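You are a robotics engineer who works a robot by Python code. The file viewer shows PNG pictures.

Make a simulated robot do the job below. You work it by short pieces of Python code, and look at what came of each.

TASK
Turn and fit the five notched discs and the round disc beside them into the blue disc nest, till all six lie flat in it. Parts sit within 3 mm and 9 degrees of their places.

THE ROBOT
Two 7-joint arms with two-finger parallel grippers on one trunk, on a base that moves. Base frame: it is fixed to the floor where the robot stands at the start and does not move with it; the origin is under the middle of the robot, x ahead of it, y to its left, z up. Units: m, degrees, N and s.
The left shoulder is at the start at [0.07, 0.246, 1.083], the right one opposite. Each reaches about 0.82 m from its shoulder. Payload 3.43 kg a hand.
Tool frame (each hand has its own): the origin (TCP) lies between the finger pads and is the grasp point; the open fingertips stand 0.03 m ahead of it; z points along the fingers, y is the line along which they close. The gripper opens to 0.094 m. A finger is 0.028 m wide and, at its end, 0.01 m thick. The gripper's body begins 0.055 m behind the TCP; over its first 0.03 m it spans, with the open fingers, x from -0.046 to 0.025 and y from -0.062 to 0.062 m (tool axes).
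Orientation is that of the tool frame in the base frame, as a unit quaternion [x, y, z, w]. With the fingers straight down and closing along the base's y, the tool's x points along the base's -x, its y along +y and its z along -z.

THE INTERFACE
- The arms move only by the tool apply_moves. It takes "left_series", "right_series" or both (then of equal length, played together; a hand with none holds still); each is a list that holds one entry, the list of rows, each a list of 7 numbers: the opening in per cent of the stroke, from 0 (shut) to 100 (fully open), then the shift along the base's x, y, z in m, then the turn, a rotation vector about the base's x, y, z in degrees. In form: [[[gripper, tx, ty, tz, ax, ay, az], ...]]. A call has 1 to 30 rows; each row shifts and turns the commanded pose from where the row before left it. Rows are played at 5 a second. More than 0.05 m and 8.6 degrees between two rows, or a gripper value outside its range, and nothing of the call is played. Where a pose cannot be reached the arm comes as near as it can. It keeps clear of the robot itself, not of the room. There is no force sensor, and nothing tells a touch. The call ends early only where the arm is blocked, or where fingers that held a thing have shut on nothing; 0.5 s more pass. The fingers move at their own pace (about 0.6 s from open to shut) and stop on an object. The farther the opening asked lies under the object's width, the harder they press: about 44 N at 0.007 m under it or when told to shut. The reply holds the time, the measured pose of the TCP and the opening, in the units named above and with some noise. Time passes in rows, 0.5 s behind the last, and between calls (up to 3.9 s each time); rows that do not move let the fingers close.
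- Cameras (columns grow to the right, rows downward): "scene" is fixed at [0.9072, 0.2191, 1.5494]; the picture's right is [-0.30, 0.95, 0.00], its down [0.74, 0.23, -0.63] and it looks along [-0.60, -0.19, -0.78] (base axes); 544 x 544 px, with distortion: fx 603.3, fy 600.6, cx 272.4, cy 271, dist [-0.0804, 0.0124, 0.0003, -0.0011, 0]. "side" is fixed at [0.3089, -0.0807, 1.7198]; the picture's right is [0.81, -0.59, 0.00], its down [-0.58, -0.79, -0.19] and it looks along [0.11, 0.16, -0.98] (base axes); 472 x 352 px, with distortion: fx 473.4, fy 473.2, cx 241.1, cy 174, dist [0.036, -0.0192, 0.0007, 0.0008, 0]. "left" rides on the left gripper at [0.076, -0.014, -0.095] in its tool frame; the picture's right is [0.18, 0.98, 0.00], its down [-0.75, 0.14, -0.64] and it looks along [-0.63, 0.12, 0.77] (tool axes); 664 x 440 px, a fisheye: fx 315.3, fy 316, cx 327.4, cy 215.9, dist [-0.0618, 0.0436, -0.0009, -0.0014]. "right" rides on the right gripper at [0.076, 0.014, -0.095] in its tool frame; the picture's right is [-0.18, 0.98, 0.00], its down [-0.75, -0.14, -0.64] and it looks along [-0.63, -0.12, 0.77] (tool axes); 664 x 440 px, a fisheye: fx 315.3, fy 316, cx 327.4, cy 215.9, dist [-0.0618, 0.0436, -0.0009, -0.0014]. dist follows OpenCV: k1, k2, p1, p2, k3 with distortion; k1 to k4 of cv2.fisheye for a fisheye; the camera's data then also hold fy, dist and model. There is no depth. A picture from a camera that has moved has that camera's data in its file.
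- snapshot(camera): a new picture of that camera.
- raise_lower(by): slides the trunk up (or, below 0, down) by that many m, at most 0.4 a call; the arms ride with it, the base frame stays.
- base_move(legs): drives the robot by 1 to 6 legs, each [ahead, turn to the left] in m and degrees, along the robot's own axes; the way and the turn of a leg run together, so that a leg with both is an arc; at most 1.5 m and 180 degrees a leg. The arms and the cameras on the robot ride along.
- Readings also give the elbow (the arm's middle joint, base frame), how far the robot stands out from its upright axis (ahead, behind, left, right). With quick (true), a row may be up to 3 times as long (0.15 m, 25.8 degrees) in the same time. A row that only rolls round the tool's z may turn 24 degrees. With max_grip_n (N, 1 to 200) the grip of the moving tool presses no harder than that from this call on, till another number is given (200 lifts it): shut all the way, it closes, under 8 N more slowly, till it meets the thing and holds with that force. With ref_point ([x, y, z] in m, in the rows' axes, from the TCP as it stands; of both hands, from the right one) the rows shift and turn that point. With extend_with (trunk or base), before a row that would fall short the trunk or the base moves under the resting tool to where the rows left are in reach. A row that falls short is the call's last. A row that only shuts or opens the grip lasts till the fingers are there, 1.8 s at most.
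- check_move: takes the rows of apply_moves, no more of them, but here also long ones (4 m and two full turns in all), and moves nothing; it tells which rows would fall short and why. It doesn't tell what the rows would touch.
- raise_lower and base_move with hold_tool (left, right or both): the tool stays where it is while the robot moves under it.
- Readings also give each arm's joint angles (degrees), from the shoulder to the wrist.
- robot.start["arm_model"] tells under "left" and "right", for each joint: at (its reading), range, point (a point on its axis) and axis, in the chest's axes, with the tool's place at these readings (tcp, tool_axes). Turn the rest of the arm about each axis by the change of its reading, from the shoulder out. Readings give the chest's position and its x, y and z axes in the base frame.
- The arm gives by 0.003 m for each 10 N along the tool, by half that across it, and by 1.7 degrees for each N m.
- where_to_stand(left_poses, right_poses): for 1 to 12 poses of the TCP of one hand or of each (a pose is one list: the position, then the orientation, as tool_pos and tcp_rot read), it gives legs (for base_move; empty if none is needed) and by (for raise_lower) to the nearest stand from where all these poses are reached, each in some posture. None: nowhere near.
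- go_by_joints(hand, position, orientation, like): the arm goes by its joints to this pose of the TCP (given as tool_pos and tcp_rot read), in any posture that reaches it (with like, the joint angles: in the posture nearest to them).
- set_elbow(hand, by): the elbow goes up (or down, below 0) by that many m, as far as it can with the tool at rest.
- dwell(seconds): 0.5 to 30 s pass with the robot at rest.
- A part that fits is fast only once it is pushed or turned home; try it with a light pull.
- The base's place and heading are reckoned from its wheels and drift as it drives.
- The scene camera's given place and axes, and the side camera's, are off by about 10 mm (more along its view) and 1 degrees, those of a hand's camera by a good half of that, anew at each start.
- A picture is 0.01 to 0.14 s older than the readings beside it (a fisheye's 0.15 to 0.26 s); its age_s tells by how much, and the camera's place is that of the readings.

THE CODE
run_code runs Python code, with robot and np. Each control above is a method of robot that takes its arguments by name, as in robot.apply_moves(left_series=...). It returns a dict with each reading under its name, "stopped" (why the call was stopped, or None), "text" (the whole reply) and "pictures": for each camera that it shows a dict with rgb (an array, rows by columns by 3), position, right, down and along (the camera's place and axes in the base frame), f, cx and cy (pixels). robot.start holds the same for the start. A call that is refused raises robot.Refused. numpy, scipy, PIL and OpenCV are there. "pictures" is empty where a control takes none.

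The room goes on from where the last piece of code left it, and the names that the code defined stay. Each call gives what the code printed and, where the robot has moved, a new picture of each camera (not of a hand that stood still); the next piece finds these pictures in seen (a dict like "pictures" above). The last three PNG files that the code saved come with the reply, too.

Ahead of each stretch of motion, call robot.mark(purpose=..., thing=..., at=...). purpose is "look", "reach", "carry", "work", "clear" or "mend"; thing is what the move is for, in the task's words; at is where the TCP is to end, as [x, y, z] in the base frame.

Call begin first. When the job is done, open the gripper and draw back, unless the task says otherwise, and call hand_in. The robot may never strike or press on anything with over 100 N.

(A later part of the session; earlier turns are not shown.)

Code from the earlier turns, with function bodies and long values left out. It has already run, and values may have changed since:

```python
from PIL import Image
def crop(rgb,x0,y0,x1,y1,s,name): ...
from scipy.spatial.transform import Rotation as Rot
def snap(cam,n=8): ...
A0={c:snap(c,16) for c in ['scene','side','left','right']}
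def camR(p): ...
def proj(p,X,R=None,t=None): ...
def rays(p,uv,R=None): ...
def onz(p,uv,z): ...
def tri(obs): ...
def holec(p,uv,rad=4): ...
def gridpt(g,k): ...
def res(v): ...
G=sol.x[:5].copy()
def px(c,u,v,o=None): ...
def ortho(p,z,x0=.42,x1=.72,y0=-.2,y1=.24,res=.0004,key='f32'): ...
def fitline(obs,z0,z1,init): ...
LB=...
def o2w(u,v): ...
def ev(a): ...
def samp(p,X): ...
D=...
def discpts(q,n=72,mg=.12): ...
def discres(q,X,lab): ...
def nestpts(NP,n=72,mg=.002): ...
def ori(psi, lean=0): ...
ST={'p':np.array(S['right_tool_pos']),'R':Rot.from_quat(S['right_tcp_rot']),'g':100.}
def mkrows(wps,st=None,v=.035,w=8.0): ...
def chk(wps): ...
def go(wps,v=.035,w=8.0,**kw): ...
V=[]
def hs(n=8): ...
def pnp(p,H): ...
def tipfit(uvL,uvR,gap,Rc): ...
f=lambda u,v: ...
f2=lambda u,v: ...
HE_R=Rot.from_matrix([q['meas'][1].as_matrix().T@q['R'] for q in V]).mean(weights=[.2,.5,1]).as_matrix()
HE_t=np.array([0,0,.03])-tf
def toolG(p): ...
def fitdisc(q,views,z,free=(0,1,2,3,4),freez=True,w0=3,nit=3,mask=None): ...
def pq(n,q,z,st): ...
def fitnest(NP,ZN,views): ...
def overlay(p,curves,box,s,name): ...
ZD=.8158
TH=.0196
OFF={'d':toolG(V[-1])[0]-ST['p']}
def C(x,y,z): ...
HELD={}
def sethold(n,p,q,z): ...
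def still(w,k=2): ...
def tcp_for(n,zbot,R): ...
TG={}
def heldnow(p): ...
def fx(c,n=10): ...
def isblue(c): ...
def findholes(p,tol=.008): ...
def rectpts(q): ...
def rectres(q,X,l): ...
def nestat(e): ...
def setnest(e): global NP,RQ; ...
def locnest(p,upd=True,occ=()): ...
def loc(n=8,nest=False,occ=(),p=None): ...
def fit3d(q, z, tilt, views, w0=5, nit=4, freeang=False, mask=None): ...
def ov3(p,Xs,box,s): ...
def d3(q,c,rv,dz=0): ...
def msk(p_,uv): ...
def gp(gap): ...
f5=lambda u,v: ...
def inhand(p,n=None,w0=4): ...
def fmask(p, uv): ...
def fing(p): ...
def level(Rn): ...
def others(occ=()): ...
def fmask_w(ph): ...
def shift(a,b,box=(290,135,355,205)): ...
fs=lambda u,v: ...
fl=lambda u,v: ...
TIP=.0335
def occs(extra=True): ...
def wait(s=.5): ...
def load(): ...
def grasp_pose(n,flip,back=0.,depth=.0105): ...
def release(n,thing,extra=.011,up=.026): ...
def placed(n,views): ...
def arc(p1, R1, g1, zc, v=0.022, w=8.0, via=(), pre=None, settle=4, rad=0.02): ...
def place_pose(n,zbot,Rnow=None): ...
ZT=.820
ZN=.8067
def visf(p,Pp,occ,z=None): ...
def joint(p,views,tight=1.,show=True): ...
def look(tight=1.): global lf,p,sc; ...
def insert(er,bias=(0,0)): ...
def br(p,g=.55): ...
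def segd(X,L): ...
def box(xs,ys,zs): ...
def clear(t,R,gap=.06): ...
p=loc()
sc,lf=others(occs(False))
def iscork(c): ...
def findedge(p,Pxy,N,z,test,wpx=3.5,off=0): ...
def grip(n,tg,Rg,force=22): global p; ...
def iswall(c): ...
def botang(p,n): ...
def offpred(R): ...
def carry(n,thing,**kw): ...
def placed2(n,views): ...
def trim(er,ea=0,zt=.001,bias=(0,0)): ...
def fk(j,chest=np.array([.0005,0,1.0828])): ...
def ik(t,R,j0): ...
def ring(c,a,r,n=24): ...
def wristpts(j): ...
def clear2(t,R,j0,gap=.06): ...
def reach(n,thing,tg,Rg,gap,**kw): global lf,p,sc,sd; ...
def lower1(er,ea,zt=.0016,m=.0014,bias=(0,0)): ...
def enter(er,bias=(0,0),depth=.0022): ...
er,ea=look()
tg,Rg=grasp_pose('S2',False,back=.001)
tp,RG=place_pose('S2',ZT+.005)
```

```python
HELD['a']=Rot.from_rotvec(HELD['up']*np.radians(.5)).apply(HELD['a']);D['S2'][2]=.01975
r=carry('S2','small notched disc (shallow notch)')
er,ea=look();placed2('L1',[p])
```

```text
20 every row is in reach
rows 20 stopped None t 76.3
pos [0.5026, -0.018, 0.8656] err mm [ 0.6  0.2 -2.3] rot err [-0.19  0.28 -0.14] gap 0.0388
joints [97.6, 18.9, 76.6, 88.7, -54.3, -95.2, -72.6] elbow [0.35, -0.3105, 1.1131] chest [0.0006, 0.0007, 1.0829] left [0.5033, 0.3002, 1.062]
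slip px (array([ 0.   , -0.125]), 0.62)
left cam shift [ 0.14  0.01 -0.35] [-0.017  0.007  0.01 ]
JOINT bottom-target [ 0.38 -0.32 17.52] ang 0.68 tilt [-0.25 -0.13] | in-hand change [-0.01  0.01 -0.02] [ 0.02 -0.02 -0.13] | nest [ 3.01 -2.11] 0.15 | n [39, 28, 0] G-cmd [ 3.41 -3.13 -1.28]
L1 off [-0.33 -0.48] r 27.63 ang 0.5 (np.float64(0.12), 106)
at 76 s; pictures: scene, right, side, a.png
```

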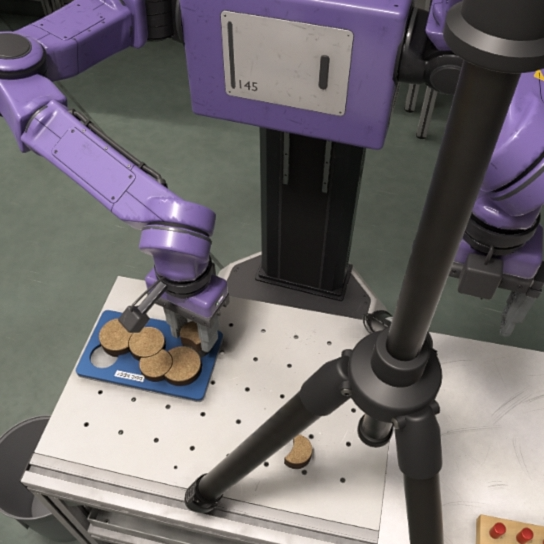

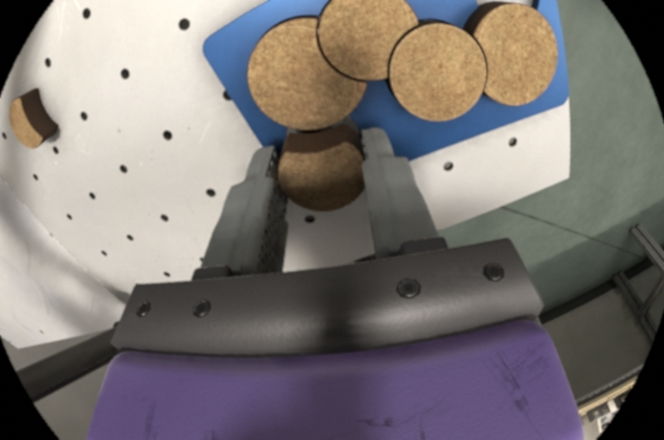

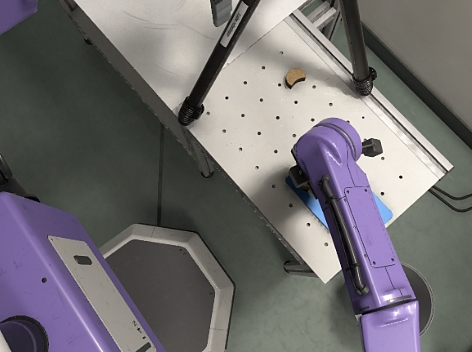

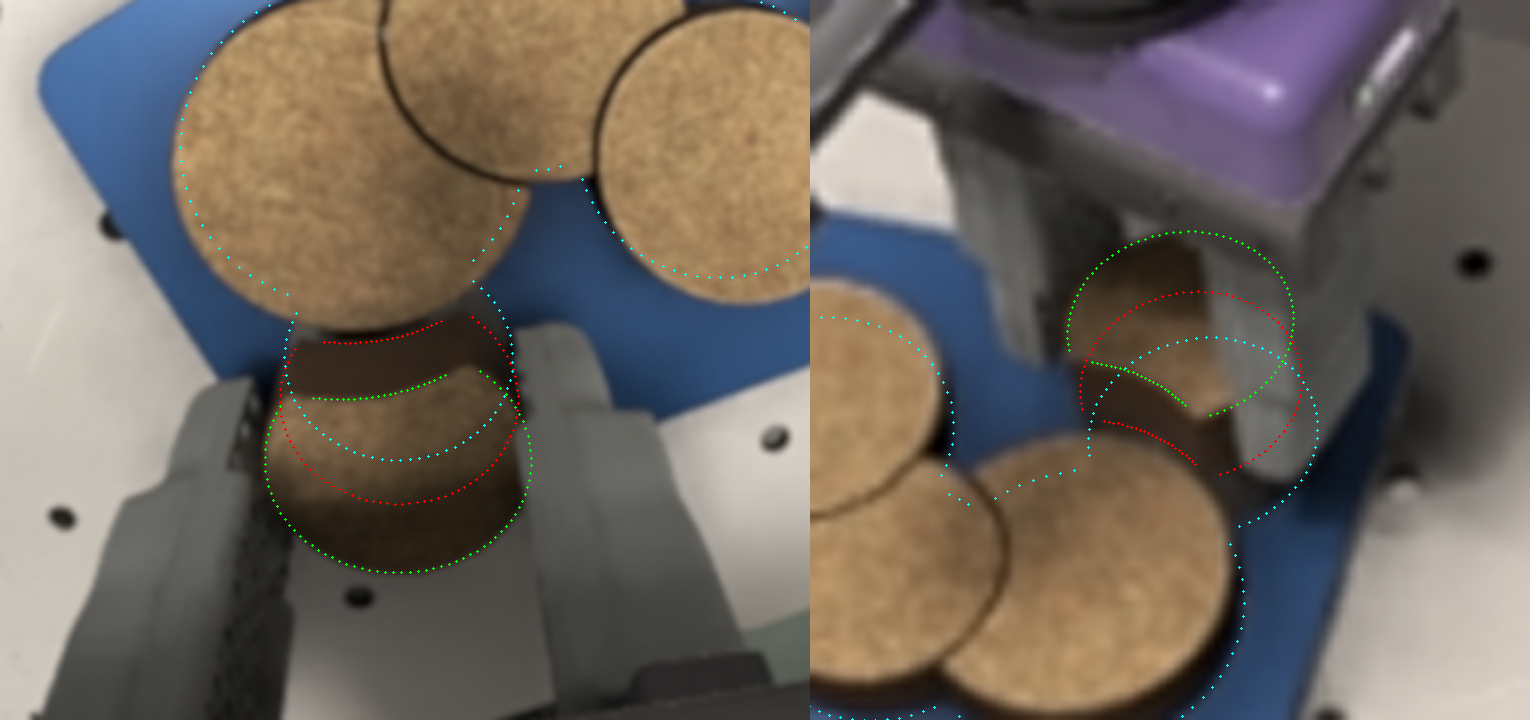

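```python
r=lower1(er,ea,m=.0017);er,ea=look();placed2('L1',[p])
```

```text
rows 10 stopped None t 78.4
pos [0.5019, -0.0194, 0.8514] err mm [ 0.2 -1.4 -0.6] rot err [-0.3   0.29  0.09] gap 0.0388
joints [96.4, 18.6, 75.5, 88.6, -56.2, -93.3, -72.7] elbow [0.3531, -0.312, 1.1079] chest [0.0006, 0.0007, 1.0829] left [0.5033, 0.3002, 1.062]
slip px (array([ 0.125, -0.125]), 0.63)
left cam shift [ 0.06  0.02 -0.51] [-0.03  -0.017  0.015]
JOINT bottom-target [-0.35 -0.25  2.16] ang 0.08 tilt [-0.27 -0.03] | in-hand change [ 0.08 -0.06 -0.05] [ 0.01 -0.02 -0.05] | nest [ 2.96 -2.14] 0.17 | n [40, 28, 4] G-cmd [ 2.96 -3.46 -0.76]
L1 off [-0.09 -0.55] r 27.62 ang 0.6 (np.float64(0.1), 110)
at 78 s; pictures: scene, right, side, a.png
```

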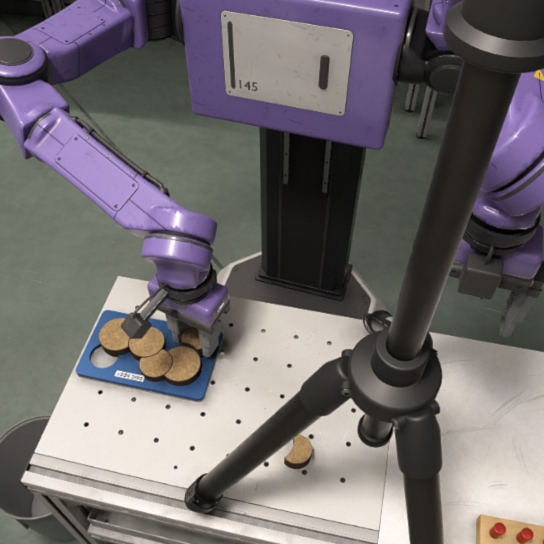

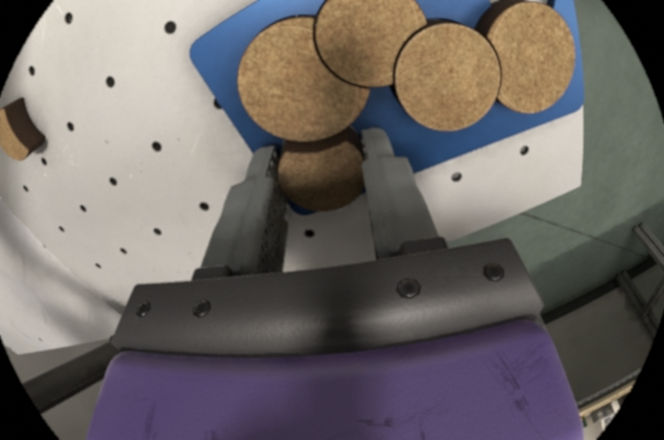

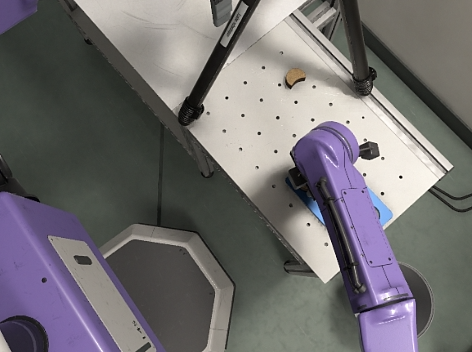

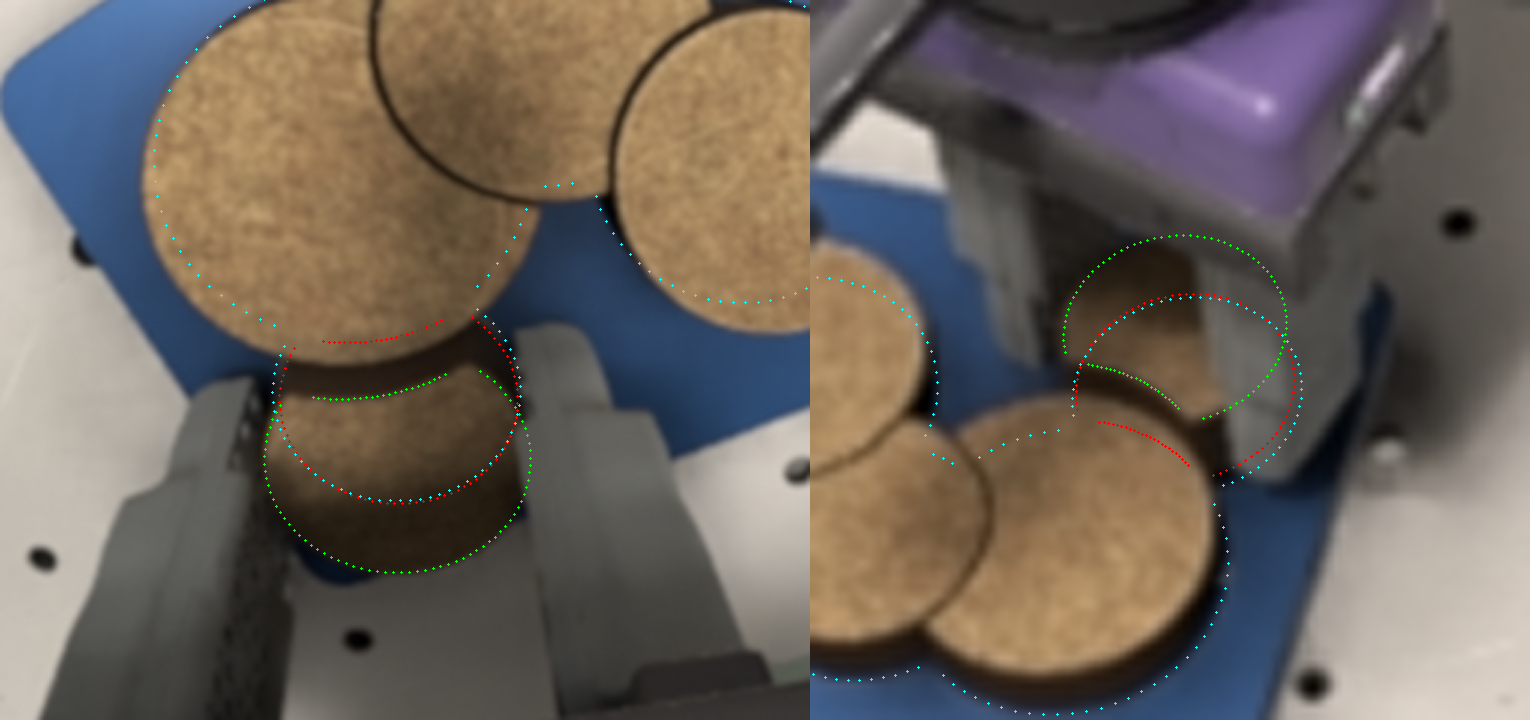

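```python
r=enter(er,(0,-.0001));er,ea=look()
```

```text
rows 7 stopped None t 79.9
pos [0.5021, -0.018, 0.846] err mm [ 0.1 -0.2 -1.7] rot err [-0.3   0.29  0.09] gap 0.0388
joints [96.0, 18.5, 75.3, 88.4, -56.7, -92.8, -72.9] elbow [0.3532, -0.3118, 1.1054] chest [0.0006, 0.0008, 1.0829] left [0.5033, 0.3003, 1.062]
slip px (array([ 0.125, -0.125]), 0.65)
left cam shift [ 0.1   0.1  -0.47] [-0.034 -0.005  0.013]
JOINT bottom-target [-0.04 -0.1  -2.1 ] ang 0.4 tilt [-0.25  0.01] | in-hand change [ 0.11 -0.   -0.01] [ 0.03 -0.07 -0.16] | nest [ 2.99 -2.07] 0.16 | n [41, 28, 3] G-cmd [ 2.94 -3.32 -0.62]
at 80 s; pictures: scene, right, side, a.png
```

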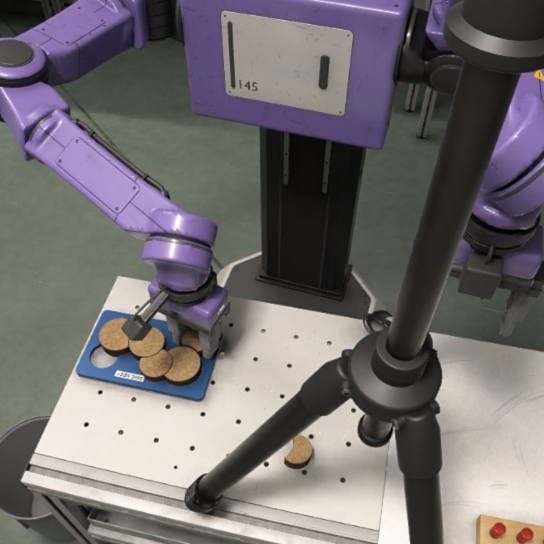

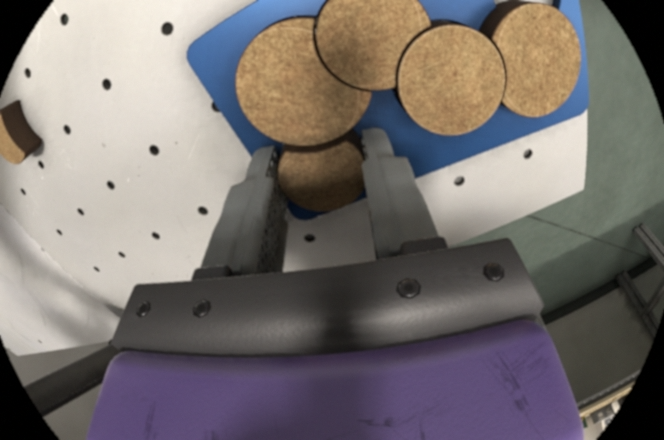

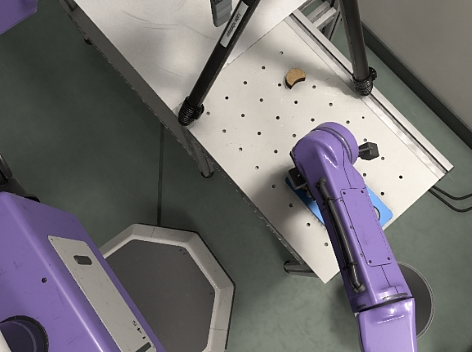

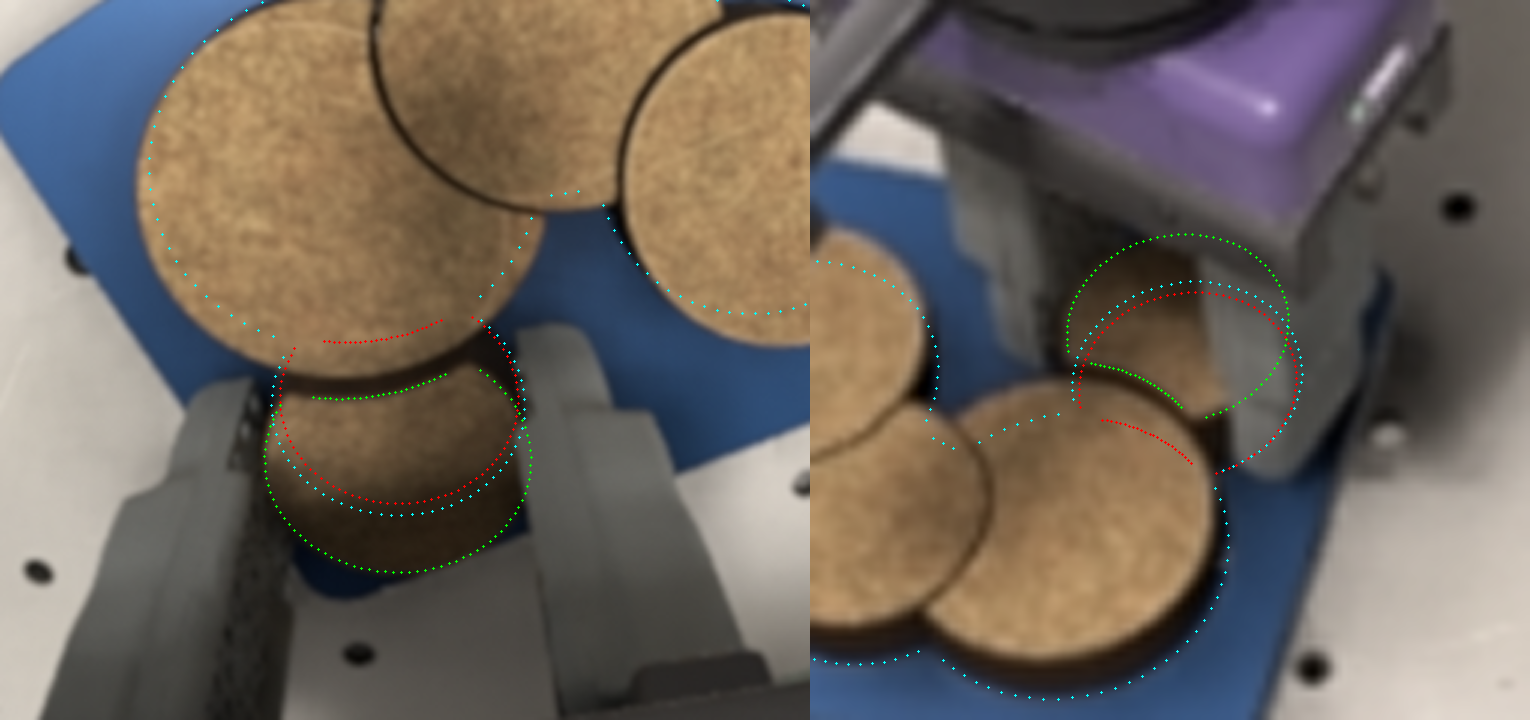

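```python
sc=fx('scene');sd=fx('side');q,z,st,_=fitdisc(D['S1'],[V[2],V[-3],sc,sd],ZD,freez=False);pq('S1',q,z,st)
def lean_pose(psi,lean,s=.006,depth=.0113):
    q=D['S1'];R=ori(psi,lean);corner=np.r_[q[:2]+ev(np.radians(psi))*s*np.cos(np.radians(lean)),ZD-depth];return corner-R.apply([.012,0,TIP]),R
j=np.array([100.,-10,62,50,-35,-90,-10])
COL=(np.array([.6636,.243,1.03]),np.array([.67,.243,1.25]))
for psi in(266,262):
    for lean in(10,15,20,25,30,35):
        t_,R_=lean_pose(psi,lean)
        for dz in(0,.02):
            o=clear2(t_+[0,0,dz],R_,j,.052);print(psi,lean,dz,o,round(segd(wristpts(o[1])[0],COL).min()*1e3))
# check the leg model against a close picture
pv=[v_ for v_ in V if abs(v_['cmd'][0][0]-.6025)<.002][-1]
def legpts(L,r=.014):
    a,b=L;u=(b-a)/np.linalg.norm(b-a);return np.concatenate([ring(a+u*s,u,.024 if s<.06 else r,40) for s in np.arange(.02,.3,.02)])
Image.fromarray(np.hstack([ov3(v_,[(legpts(LB),(255,255,0))],bx,3) for v_,bx in[(pv,(40,150,220,400)),(V[-4],(0,150,180,400)),(A0['scene'],(170,294,350,544))]])).save('a.png')
```

```text
S1 [613.34 161.61  19.56] -93.9 [34.8 29. ] 0.8158 (np.float64(0.26), 378)
266 10 0 ({'fing': 40, 'body': 12, 'box': 51, 'cam': 66, 'neck': 25, 'wristc': 64, 'wrist': 34, 'fore': 82}, array([ 87., -30.,  61.,  11., -33., -83., -24.]), np.float64(14.65)) 82
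266 10 0.02 ({'fing': 35, 'body': 9, 'box': 47, 'cam': 65, 'neck': 22, 'wristc': 66, 'wrist': 34, 'fore': 83}, array([ 89., -30.,  62.,  11., -31., -85., -23.]), np.float64(14.06)) 79
266 15 0 ({'fing': 38, 'body': 12, 'box': 50, 'cam': 68, 'neck': 25, 'wristc': 73, 'wrist': 33, 'fore': 92}, array([ 86., -28.,  64.,  11., -32., -81., -27.]), np.float64(10.04)) 94
266 15 0.02 ({'fing': 33, 'body': 8, 'box': 47, 'cam': 67, 'neck': 24, 'wristc': 76, 'wrist': 33, 'fore': 93}, array([ 89., -28.,  65.,  11., -31., -84., -26.]), np.float64(9.4)) 90
266 20 0 ({'fing': 37, 'body': 12, 'box': 50, 'cam': 70, 'neck': 28, 'wristc': 84, 'wrist': 32, 'fore': 94}, array([ 86., -27.,  65.,  11., -30., -79., -30.]), np.float64(5.62)) 99
266 20 0.02 ({'fing': 33, 'body': 8, 'box': 46, 'cam': 70, 'neck': 27, 'wristc': 87, 'wrist': 34, 'fore': 94}, array([ 88., -27.,  66.,  11., -29., -82., -29.]), np.float64(4.92)) 97
266 25 0 ({'fing': 37, 'body': 12, 'box': 49, 'cam': 72, 'neck': 31, 'wristc': 95, 'wrist': 34, 'fore': 95}, array([ 85., -25.,  68.,  11., -29., -78., -34.]), np.float64(1.54)) 111
266 25 0.02 ({'fing': 33, 'body': 10, 'box': 45, 'cam': 73, 'neck': 29, 'wristc': 99, 'wrist': 37, 'fore': 95}, array([ 87., -25.,  70.,  11., -28., -81., -32.]), np.float64(0.76)) 110
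266 30 0 ({'fing': 37, 'body': 14, 'box': 48, 'cam': 75, 'neck': 33, 'wristc': 106, 'wrist': 41, 'fore': 103}, array([ 87., -16.,  72.,  26., -32., -70., -34.]), np.float64(0.0)) 125
266 30 0.02 ({'fing': 33, 'body': 12, 'box': 45, 'cam': 75, 'neck': 32, 'wristc': 110, 'wrist': 46, 'fore': 105}, array([ 89., -15.,  73.,  29., -32., -71., -32.]), np.float64(0.0)) 122
266 35 0 ({'fing': 37, 'body': 16, 'box': 48, 'cam': 75, 'neck': 36, 'wristc': 116, 'wrist': 52, 'fore': 113}, array([ 86., -10.,  74.,  34., -34., -64., -36.]), np.float64(0.0)) 145
266 35 0.02 ({'fing': 33, 'body': 14, 'box': 46, 'cam': 77, 'neck': 37, 'wristc': 121, 'wrist': 56, 'fore': 116}, array([ 89.,  -9.,  75.,  37., -34., -65., -34.]), np.float64(0.0)) 141
262 10 0 ({'fing': 41, 'body': 13, 'box': 52, 'cam': 70, 'neck': 26, 'wristc': 66, 'wrist': 34, 'fore': 81}, array([ 87., -30.,  60.,  11., -32., -82., -20.]), np.float64(13.99)) 82
262 10 0.02 ({'fing': 36, 'body': 10, 'box': 48, 'cam': 69, 'neck': 22, 'wristc': 68, 'wrist': 34, 'fore': 82}, array([ 89., -30.,  61.,  11., -31., -85., -19.]), np.float64(13.41)) 79
262 15 0 ({'fing': 40, 'body': 13, 'box': 52, 'cam': 73, 'neck': 26, 'wristc': 76, 'wrist': 33, 'fore': 92}, array([ 87., -29.,  63.,  11., -32., -81., -23.]), np.float64(8.95)) 86
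262 15 0.02 ({'fing': 35, 'body': 10, 'box': 48, 'cam': 72, 'neck': 25, 'wristc': 79, 'wrist': 33, 'fore': 93}, array([ 89., -29.,  64.,  11., -31., -83., -22.]), np.float64(8.31)) 85
262 20 0 ({'fing': 39, 'body': 13, 'box': 51, 'cam': 76, 'neck': 30, 'wristc': 88, 'wrist': 32, 'fore': 94}, array([ 86., -27.,  65.,  11., -30., -79., -26.]), np.float64(4.1)) 99
262 20 0.02 ({'fing': 35, 'body': 10, 'box': 47, 'cam': 75, 'neck': 28, 'wristc': 91, 'wrist': 33, 'fore': 94}, array([ 88., -27.,  66.,  11., -29., -81., -25.]), np.float64(3.4)) 97
262 25 0 ({'fing': 40, 'body': 15, 'box': 50, 'cam': 78, 'neck': 33, 'wristc': 99, 'wrist': 34, 'fore': 96}, array([ 87., -22.,  69.,  18., -32., -75., -28.]), np.float64(0.01)) 109
262 25 0.02 ({'fing': 35, 'body': 13, 'box': 46, 'cam': 78, 'neck': 31, 'wristc': 103, 'wrist': 38, 'fore': 98}, array([ 90., -20.,  69.,  22., -32., -75., -25.]), np.float64(0.01)) 109
262 30 0 ({'fing': 39, 'body': 17, 'box': 49, 'cam': 81, 'neck': 36, 'wristc': 111, 'wrist': 45, 'fore': 107}, array([ 88., -13.,  71.,  33., -35., -65., -28.]), np.float64(0.0)) 128
262 30 0.02 ({'fing': 35, 'body': 15, 'box': 46, 'cam': 81, 'neck': 36, 'wristc': 115, 'wrist': 49, 'fore': 110}, array([ 91., -12.,  71.,  35., -35., -67., -26.]), np.float64(0.0)) 127
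262 35 0 ({'fing': 39, 'body': 19, 'box': 50, 'cam': 82, 'neck': 41, 'wristc': 121, 'wrist': 56, 'fore': 118}, array([ 88.,  -8.,  73.,  40., -37., -59., -31.]), np.float64(0.0)) 143
262 35 0.02 ({'fing': 34, 'body': 17, 'box': 48, 'cam': 84, 'neck': 41, 'wristc': 126, 'wrist': 60, 'fore': 121}, array([ 90.,  -7.,  73.,  42., -37., -60., -29.]), np.float64(0.0)) 143
at 80 s; pictures: a.png
```

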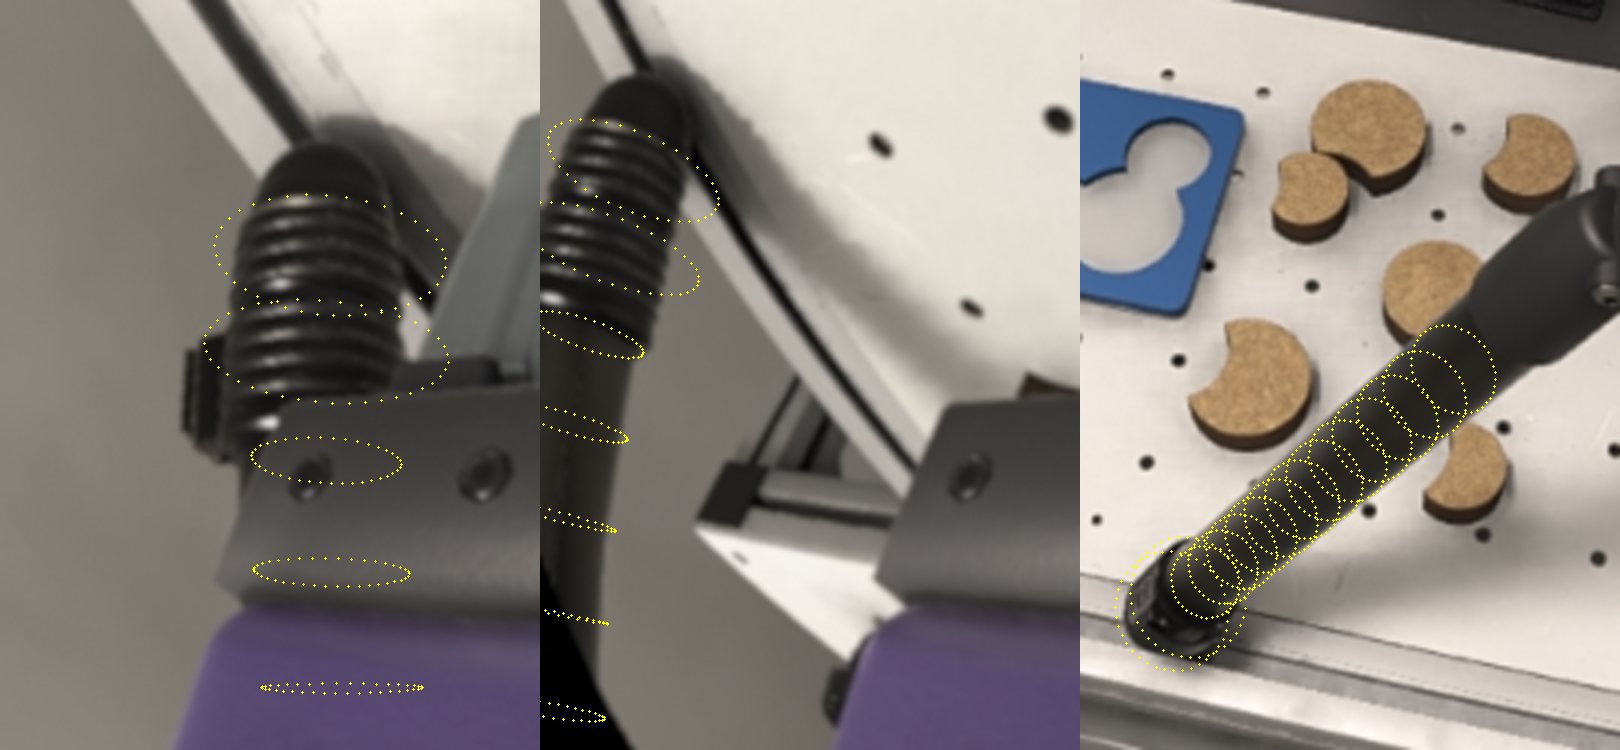

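```python
r=go(still((ST['p']+[0,0,-.0038],ST['R'],0,.002),1))
release('S2','small notched disc (shallow notch)',extra=.009,up=.02)
D['S1'][:5]=[.6134,.1614,.0197,np.radians(-93.9),.0344]
for uv in[f(175,660),f(195,660),f(233,537),f(298,715),f(270,825)]:
    d_=rays(p,uv,HE_R)[0];print(np.round((HE_t+d_*(-.0385-HE_t[1])/d_[1])*1e3,1))
tg,Rg=lean_pose(262,30,s=.003,depth=.011)
OFF['d']=offpred(Rg)+[.0005,0,0];OFF['m']=OFF['d']+[.0005,.001,.001];OFF['R']=Rot.from_rotvec(np.radians([.25,.4,.15]));Rc_=OFF['R'].inv()*Rg
hv=C(*tg)+[-.006,-.004,.021]
W=arc(hv,Rc_,gp(.053),.876,v=.025,via=[[.56,.125,.876]],rad=.04);print(len(W),robot.check_move(right_series=[mkrows(W)])['text'])
j=np.array(ST['r']['right_joint angles'])
for w in W[:-4]:
    o=clear2(w[0]+OFF['d'],w[1],j,.053);j=o[1];print(w[0].round(3),o[0],(w[0]+w[1].apply([.012,0,TIP]))[2].round(3))
```

```text
rows 3 stopped None t 81.0
pos [0.5023, -0.0186, 0.8415] err mm [ 0.3 -0.8 -2.4] rot err [-0.3   0.29  0.09] gap 0.0388
joints [95.6, 18.4, 75.0, 88.3, -57.3, -92.2, -73.1] elbow [0.3535, -0.3116, 1.1043] chest [0.0005, 0.0008, 1.0829] left [0.5032, 0.3003, 1.062]
rows 3 stopped None t 82.5
pos [0.5012, -0.0187, 0.8611] err mm [-0.8 -0.9 -2.8] rot err [-0.3   0.29  0.2 ] gap 0.0476
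joints [98.1, 18.7, 75.3, 88.9, -54.5, -93.7, -72.6] elbow [0.3495, -0.3116, 1.1165] chest [0.0005, 0.0008, 1.0828] left [0.5033, 0.3003, 1.062]
[ 11.8 -38.5   6.8]
[  8.8 -38.5  11. ]
[ 11.7 -38.5  33. ]
[-14.4 -38.5  32.2]
[-15.1 -38.5  11.7]
19 every row is in reach
[ 0.502 -0.018  0.87 ] {'fing': 164, 'body': 163, 'box': 207, 'cam': 158, 'neck': 180, 'wristc': 244, 'wrist': 180, 'fore': 227} 0.836
[ 0.505 -0.009  0.874] {'fing': 157, 'body': 155, 'box': 200, 'cam': 156, 'neck': 174, 'wristc': 238, 'wrist': 173, 'fore': 221} 0.841
[0.512 0.007 0.876] {'fing': 144, 'body': 140, 'box': 184, 'cam': 152, 'neck': 162, 'wristc': 225, 'wrist': 160, 'fore': 210} 0.842
[0.518 0.022 0.876] {'fing': 131, 'body': 126, 'box': 168, 'cam': 148, 'neck': 150, 'wristc': 213, 'wrist': 148, 'fore': 199} 0.842
[0.525 0.038 0.876] {'fing': 120, 'body': 113, 'box': 152, 'cam': 144, 'neck': 140, 'wristc': 201, 'wrist': 136, 'fore': 188} 0.841
[0.531 0.054 0.876] {'fing': 116, 'body': 101, 'box': 138, 'cam': 140, 'neck': 131, 'wristc': 191, 'wrist': 125, 'fore': 179} 0.841
[0.538 0.07  0.876] {'fing': 106, 'body': 91, 'box': 126, 'cam': 135, 'neck': 123, 'wristc': 181, 'wrist': 115, 'fore': 170} 0.841
[0.544 0.086 0.876] {'fing': 96, 'body': 81, 'box': 116, 'cam': 129, 'neck': 115, 'wristc': 172, 'wrist': 106, 'fore': 161} 0.841
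[0.551 0.102 0.876] {'fing': 87, 'body': 73, 'box': 108, 'cam': 123, 'neck': 105, 'wristc': 163, 'wrist': 97, 'fore': 152} 0.841
[0.56  0.116 0.876] {'fing': 78, 'body': 64, 'box': 100, 'cam': 116, 'neck': 93, 'wristc': 154, 'wrist': 88, 'fore': 144} 0.841
[0.571 0.13  0.876] {'fing': 68, 'body': 55, 'box': 91, 'cam': 108, 'neck': 79, 'wristc': 145, 'wrist': 78, 'fore': 135} 0.841
[0.585 0.14  0.876] {'fing': 56, 'body': 41, 'box': 76, 'cam': 100, 'neck': 63, 'wristc': 136, 'wrist': 69, 'fore': 127} 0.841
[0.599 0.149 0.875] {'fing': 43, 'body': 26, 'box': 59, 'cam': 92, 'neck': 49, 'wristc': 127, 'wrist': 60, 'fore': 120} 0.84
[0.606 0.153 0.868] {'fing': 38, 'body': 20, 'box': 52, 'cam': 88, 'neck': 42, 'wristc': 121, 'wrist': 55, 'fore': 115} 0.833
[0.606 0.153 0.862] {'fing': 39, 'body': 21, 'box': 52, 'cam': 87, 'neck': 42, 'wristc': 120, 'wrist': 54, 'fore': 114} 0.827
at 83 s; pictures: scene, right, side
```

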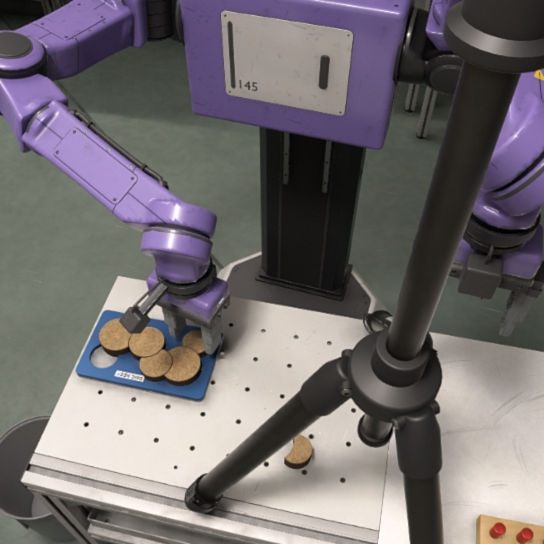

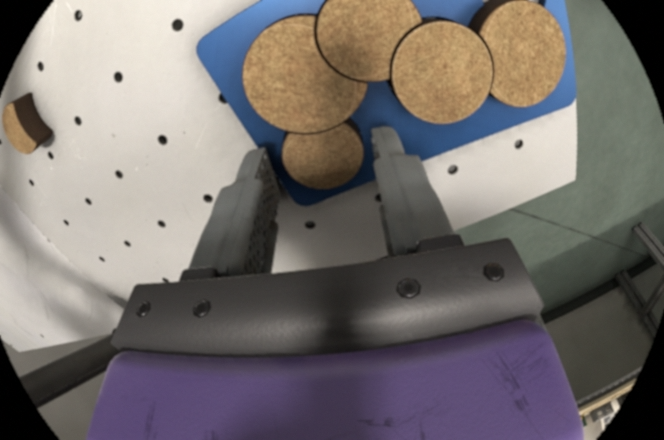

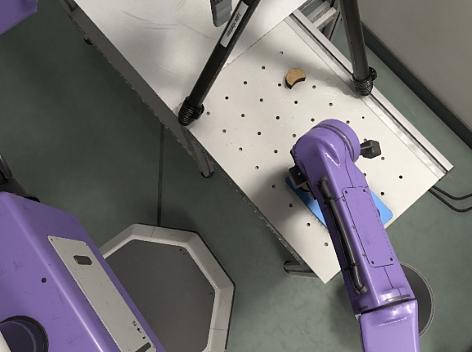

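```python
robot.mark(purpose='reach',thing='small notched disc (deep notch)',at=list(map(float,C(*tg))));r=go(W)
p=loc();sc=fx('scene');sd=fx('side')
qq,z,st,_=fitdisc(D['S1'],[p],ZD,free=(0,1,2,3,4),freez=False);pq('S1',qq,z,st)
print('to go',np.round((tg-toolG(p)[0])*1e3,1))
Image.fromarray(ov3(br(p),[(legpts(LB),(255,255,0)),(np.c_[discpts(D['S1'])[0],np.full(96,ZD)],(0,255,0)),(np.c_[discpts(D['S1'])[0],np.full(96,G[2])],(255,0,0))],(0,40,480,400),3)).save('a.png')
```

```text
rows 19 stopped None t 86.4
pos [0.6063, 0.1518, 0.8604] err mm [ 0.4 -1.2 -2.1] rot err [-0.08  0.46  0.18] gap 0.0509
joints [89.4, -9.6, 76.3, 39.5, -42.5, -66.9, -22.4] elbow [0.3494, -0.1678, 1.0724] chest [0.0005, -0.0002, 1.0835] left [0.5033, 0.3003, 1.062]
pnp (11, np.float64(0.13)) toolG [605.59 146.95 859.64] G-cmd [-0.34 -6.05 -2.82] G-meas [-0.71 -4.85 -0.76] rot [0.18 0.27 0.36]
S1 [613.75 161.5   19.85] -93.9 [33.94 29.  ] 0.8158 (np.float64(0.17), 107)
to go [  6.6   5.6 -19.8]
at 86 s; pictures: scene, right, side, a.png
```

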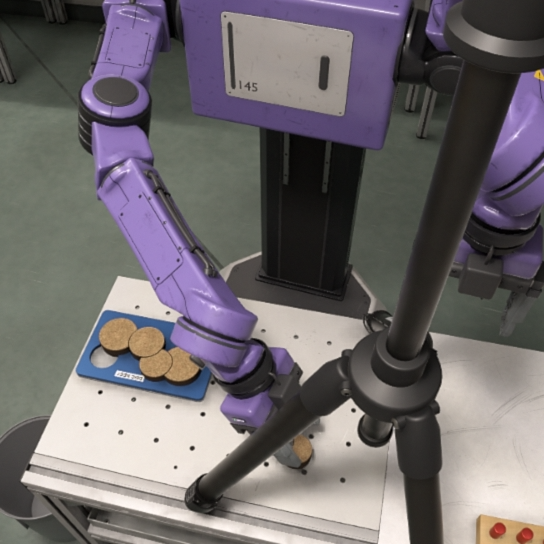

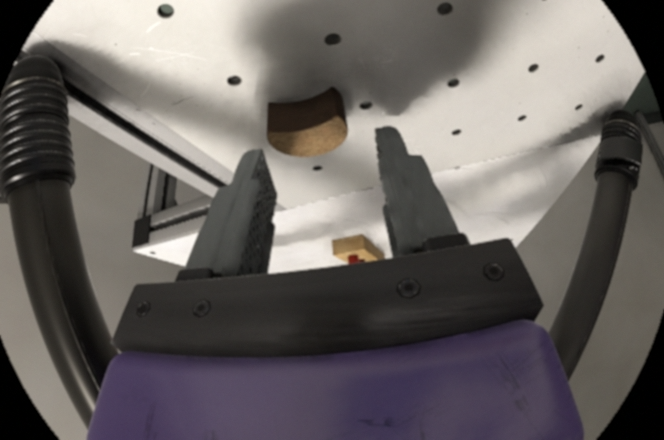

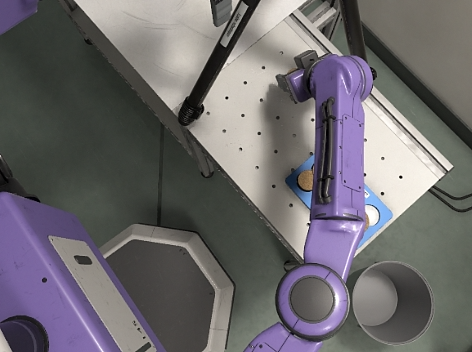

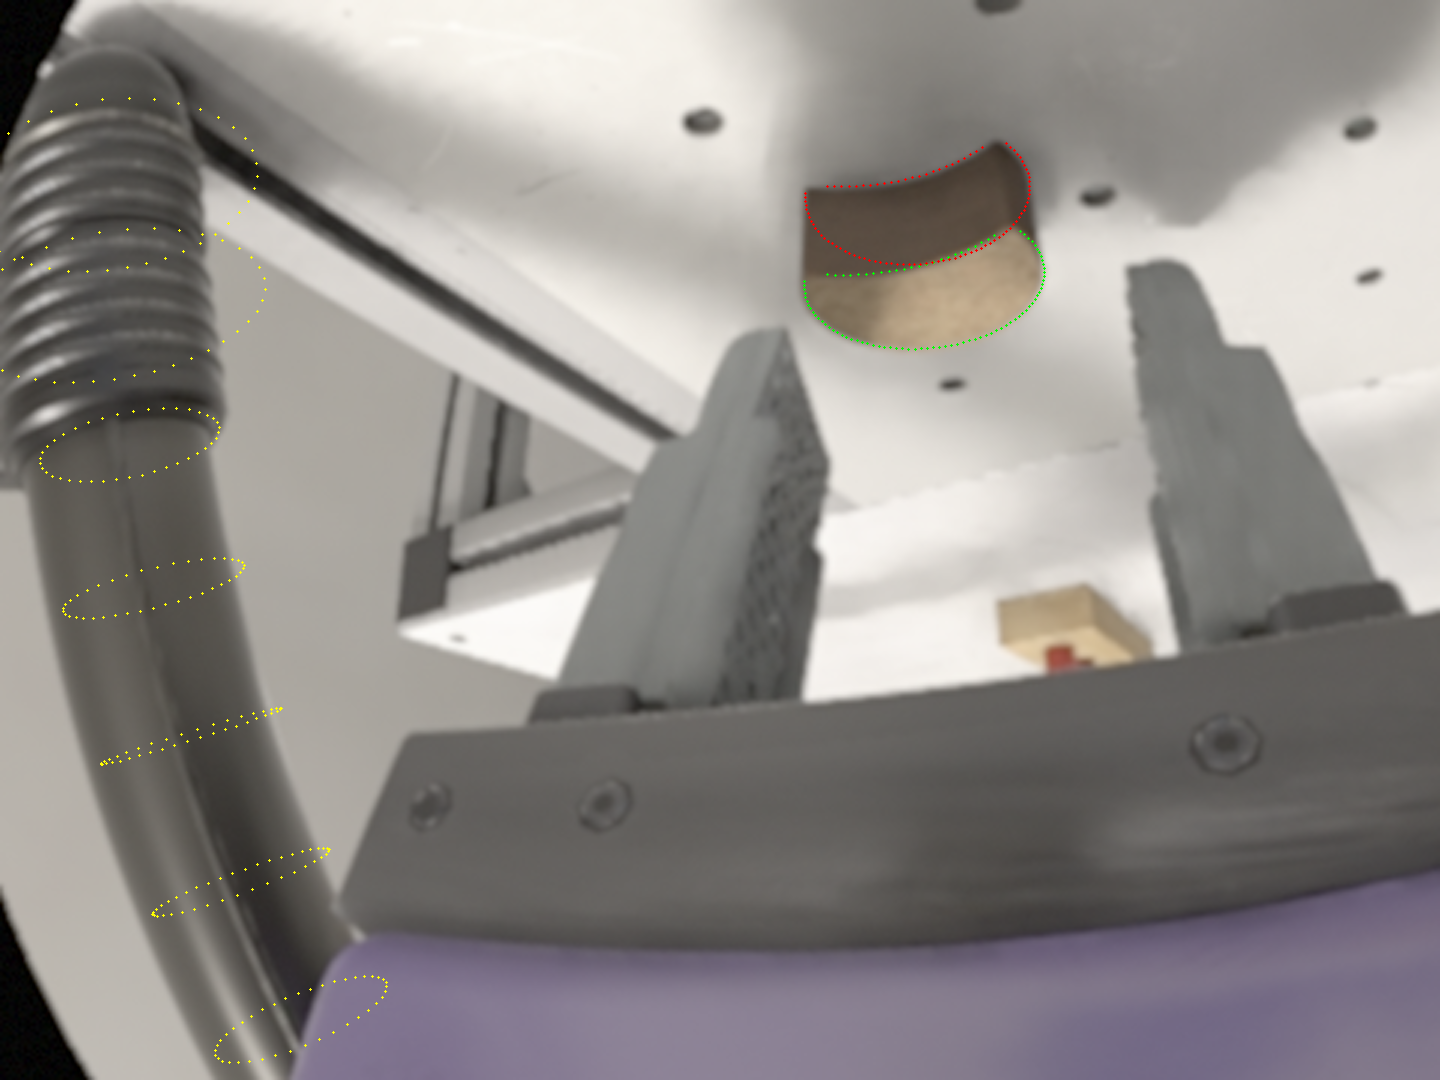

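```python
D['S1'][:5]=[.6136,.1615,.01975,np.radians(-93.9),.0341]
tg,Rg=lean_pose(262,30,s=.003,depth=.011);Rc_=OFF['R'].inv()*Rg;T=C(*tg)+[0,.0004,0];g=ST['g']
r=go([(T+[0,0,.016],Rc_,g,.006),(T+[0,0,.004],Rc_,g,.007),(T,Rc_,g),(T,Rc_,g),(T,Rc_,0),(T,Rc_,0)],max_grip_n=22)
n='S1';p=loc();qq,z,st,_=fitdisc(D[n],[p],ZD,free=(0,1,3),freez=False,w0=5,nit=4);pq(n,qq,z,st);sethold(n,p,qq,ZD);HELD['p']=p
u,v=proj(p,np.r_[qq[:2]-.006*ev(qq[3]),ZD])[0].astype(int);HELD['box']=(u-20,v-8,u+20,v+8);botang(p,n)
overlay(br(p),[(discpts(qq)[0],ZD,(0,255,0)),(discpts(qq)[0],G[2],(255,0,0))],(240,80,410,230),6,'a.png')
print('to go',np.round((tg-toolG(p)[0])*1e3,1))
tp,RG=place_pose('S1',ZT-TH)
Fp=tp+RG.apply([[x,sg*y,z] for sg in(-1,1) for y in(.0194,.025,.03) for x in np.linspace(-.016,.012,8) for z in np.linspace(.0,.0335,30)]);k=Fp[:,2]<ZT+.0005
print('finger to L2',(np.linalg.norm(Fp[k,:2]-TG['L2'][:2],axis=1).min()-.0278)*1e3,'above nest',(Fp[:,2].min()-ZN)*1e3)
```

```text
rows 8 stopped None t 89.0
pos [0.6128, 0.1577, 0.8412] err mm [ 0.1 -1.4 -1.4] rot err [ 0.01  0.28 -0.12] gap 0.039
joints [85.9, -14.6, 76.4, 29.7, -41.3, -67.7, -26.9] elbow [0.343, -0.1443, 1.0559] chest [0.0004, -0.0003, 1.0835] left [0.5033, 0.3002, 1.062]
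pnp (10, np.float64(0.264)) toolG [612.73 152.68 839.36] G-cmd [ 0.04 -6.4  -3.28] G-meas [-0.07 -5.02 -1.84] rot [0.34 0.29 0.32]
S1 [614.19 161.54  19.75] -94.6 [34.1 29. ] 0.8158 (np.float64(0.21), 102)
held in tool [ 4.07 -0.23 24.88] [ 0.863 -0.061 -0.502]
bottom edge: d [ 0.08 -0.01] 0.43 bias 0.1 [14 28]
to go [-0.4 -0.   0.5]
finger to L2 2.385741276079514 above nest 1.843179770307124
at 89 s; pictures: scene, right, side, a.png
```

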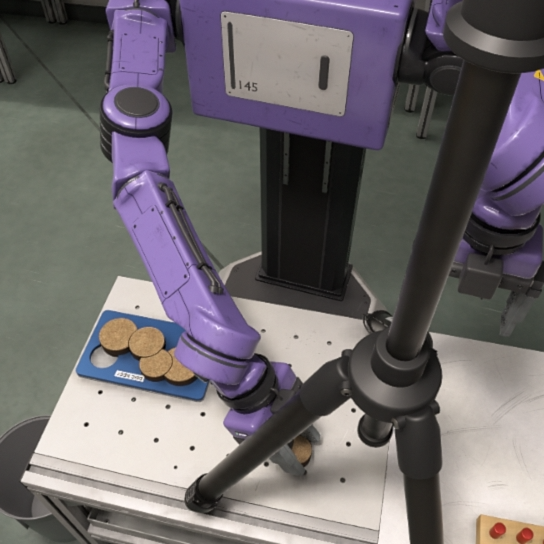

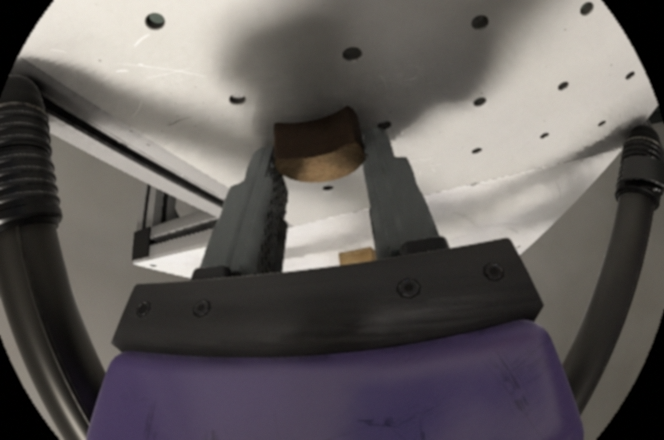

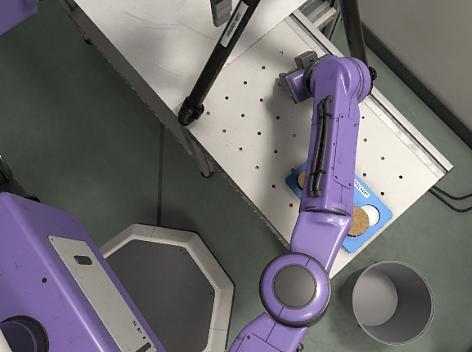

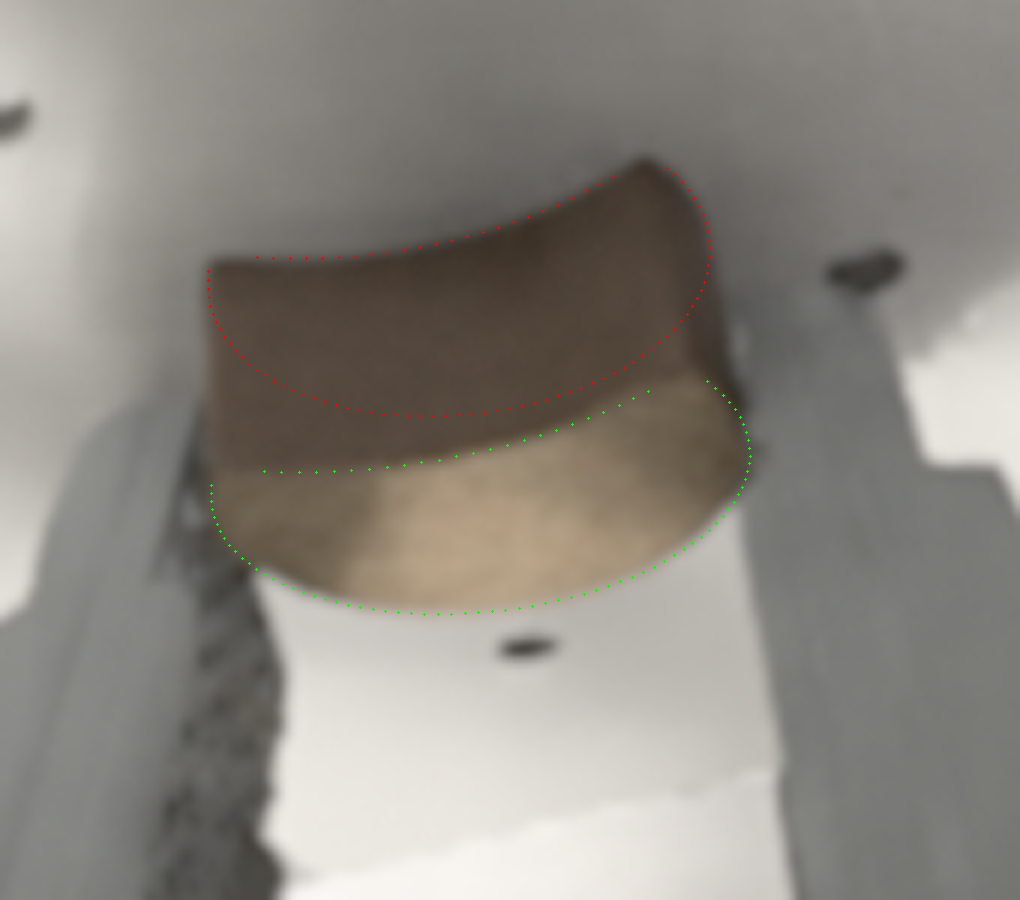

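```python
tp,RG=place_pose('S1',ZT+.006);Rc_=Rot.from_rotvec(np.radians([.25,-.2,.2])).inv()*RG;o_old=OFF['d'].copy()
OFF['d']=np.array([.0005,-.0028,-.0005])+RG.apply([.0023,0,0])+np.r_[.0015*ev(TG['S1'][2]),-.001];OFF['m']=OFF['d']+[.0005,.001,.0015]
h=C(*tp)-.002*np.r_[ev(TG['S1'][2]),0];zc=h[2]+.011
W=arc(h,Rc_,0,zc,pre=np.array([-.028,-.018]),via=[[.565,.07,zc]],v=.022);txt=robot.check_move(right_series=[mkrows(W)])['text'];print(len(W),txt)
j=np.array(ST['r']['right_joint angles']);mn=[]
for w in W[:-4]:
    o=clear2(w[0]+o_old,w[1],j,.04);j=o[1];mn.append(min(o[0].values()))
print(mn,j);assert min(mn)>14 and 'every row' in txt
robot.mark(purpose='carry',thing='small notched disc (deep notch)',at=list(map(float,h-[0,0,.025])))
r=go(W);er,ea=look();placed2('L2',[p])
```

```text
22 every row is in reach
[21, 28, 39, 53, 69, 72, 78, 83, 99, 111, 117, 125, 137, 151, 167, 185, 196, 195] [141.  -6.  18. 107. -63. -30. 106.]
rows 22 stopped None t 93.5
pos [0.5554, -0.1379, 0.8702] err mm [ 0.7  0.2 -1.6] rot err [ 0.43 -0.39  0.18] gap 0.039
joints [138.8, 0.6, 22.9, 107.0, -71.1, -36.0, 112.5] elbow [0.2829, -0.2375, 1.2843] chest [-0.0003, 0.0004, 1.0854] left [0.5033, 0.3003, 1.062]
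slip px (array([-0.125, -0.25 ]), 0.87)
left cam shift [ 0.12 -0.   -0.2 ] [-0.014  0.013  0.007]
JOINT bottom-target [ 3.75  0.93 18.94] ang -0.07 tilt [ 0.02 -0.87] | in-hand change [ 0.21 -0.29 -0.21] [ 0.14 -0.3   0.5 ] | nest [ 2.86 -2.18] 0.05 | n [71, 32, 0] G-cmd [-1.42 -0.32 -3.18]
L2 off [-0.08 -0.15] r 27.28 ang -0.4 (np.float64(0.34), 114)
at 94 s; pictures: scene, right, side, a.png
```

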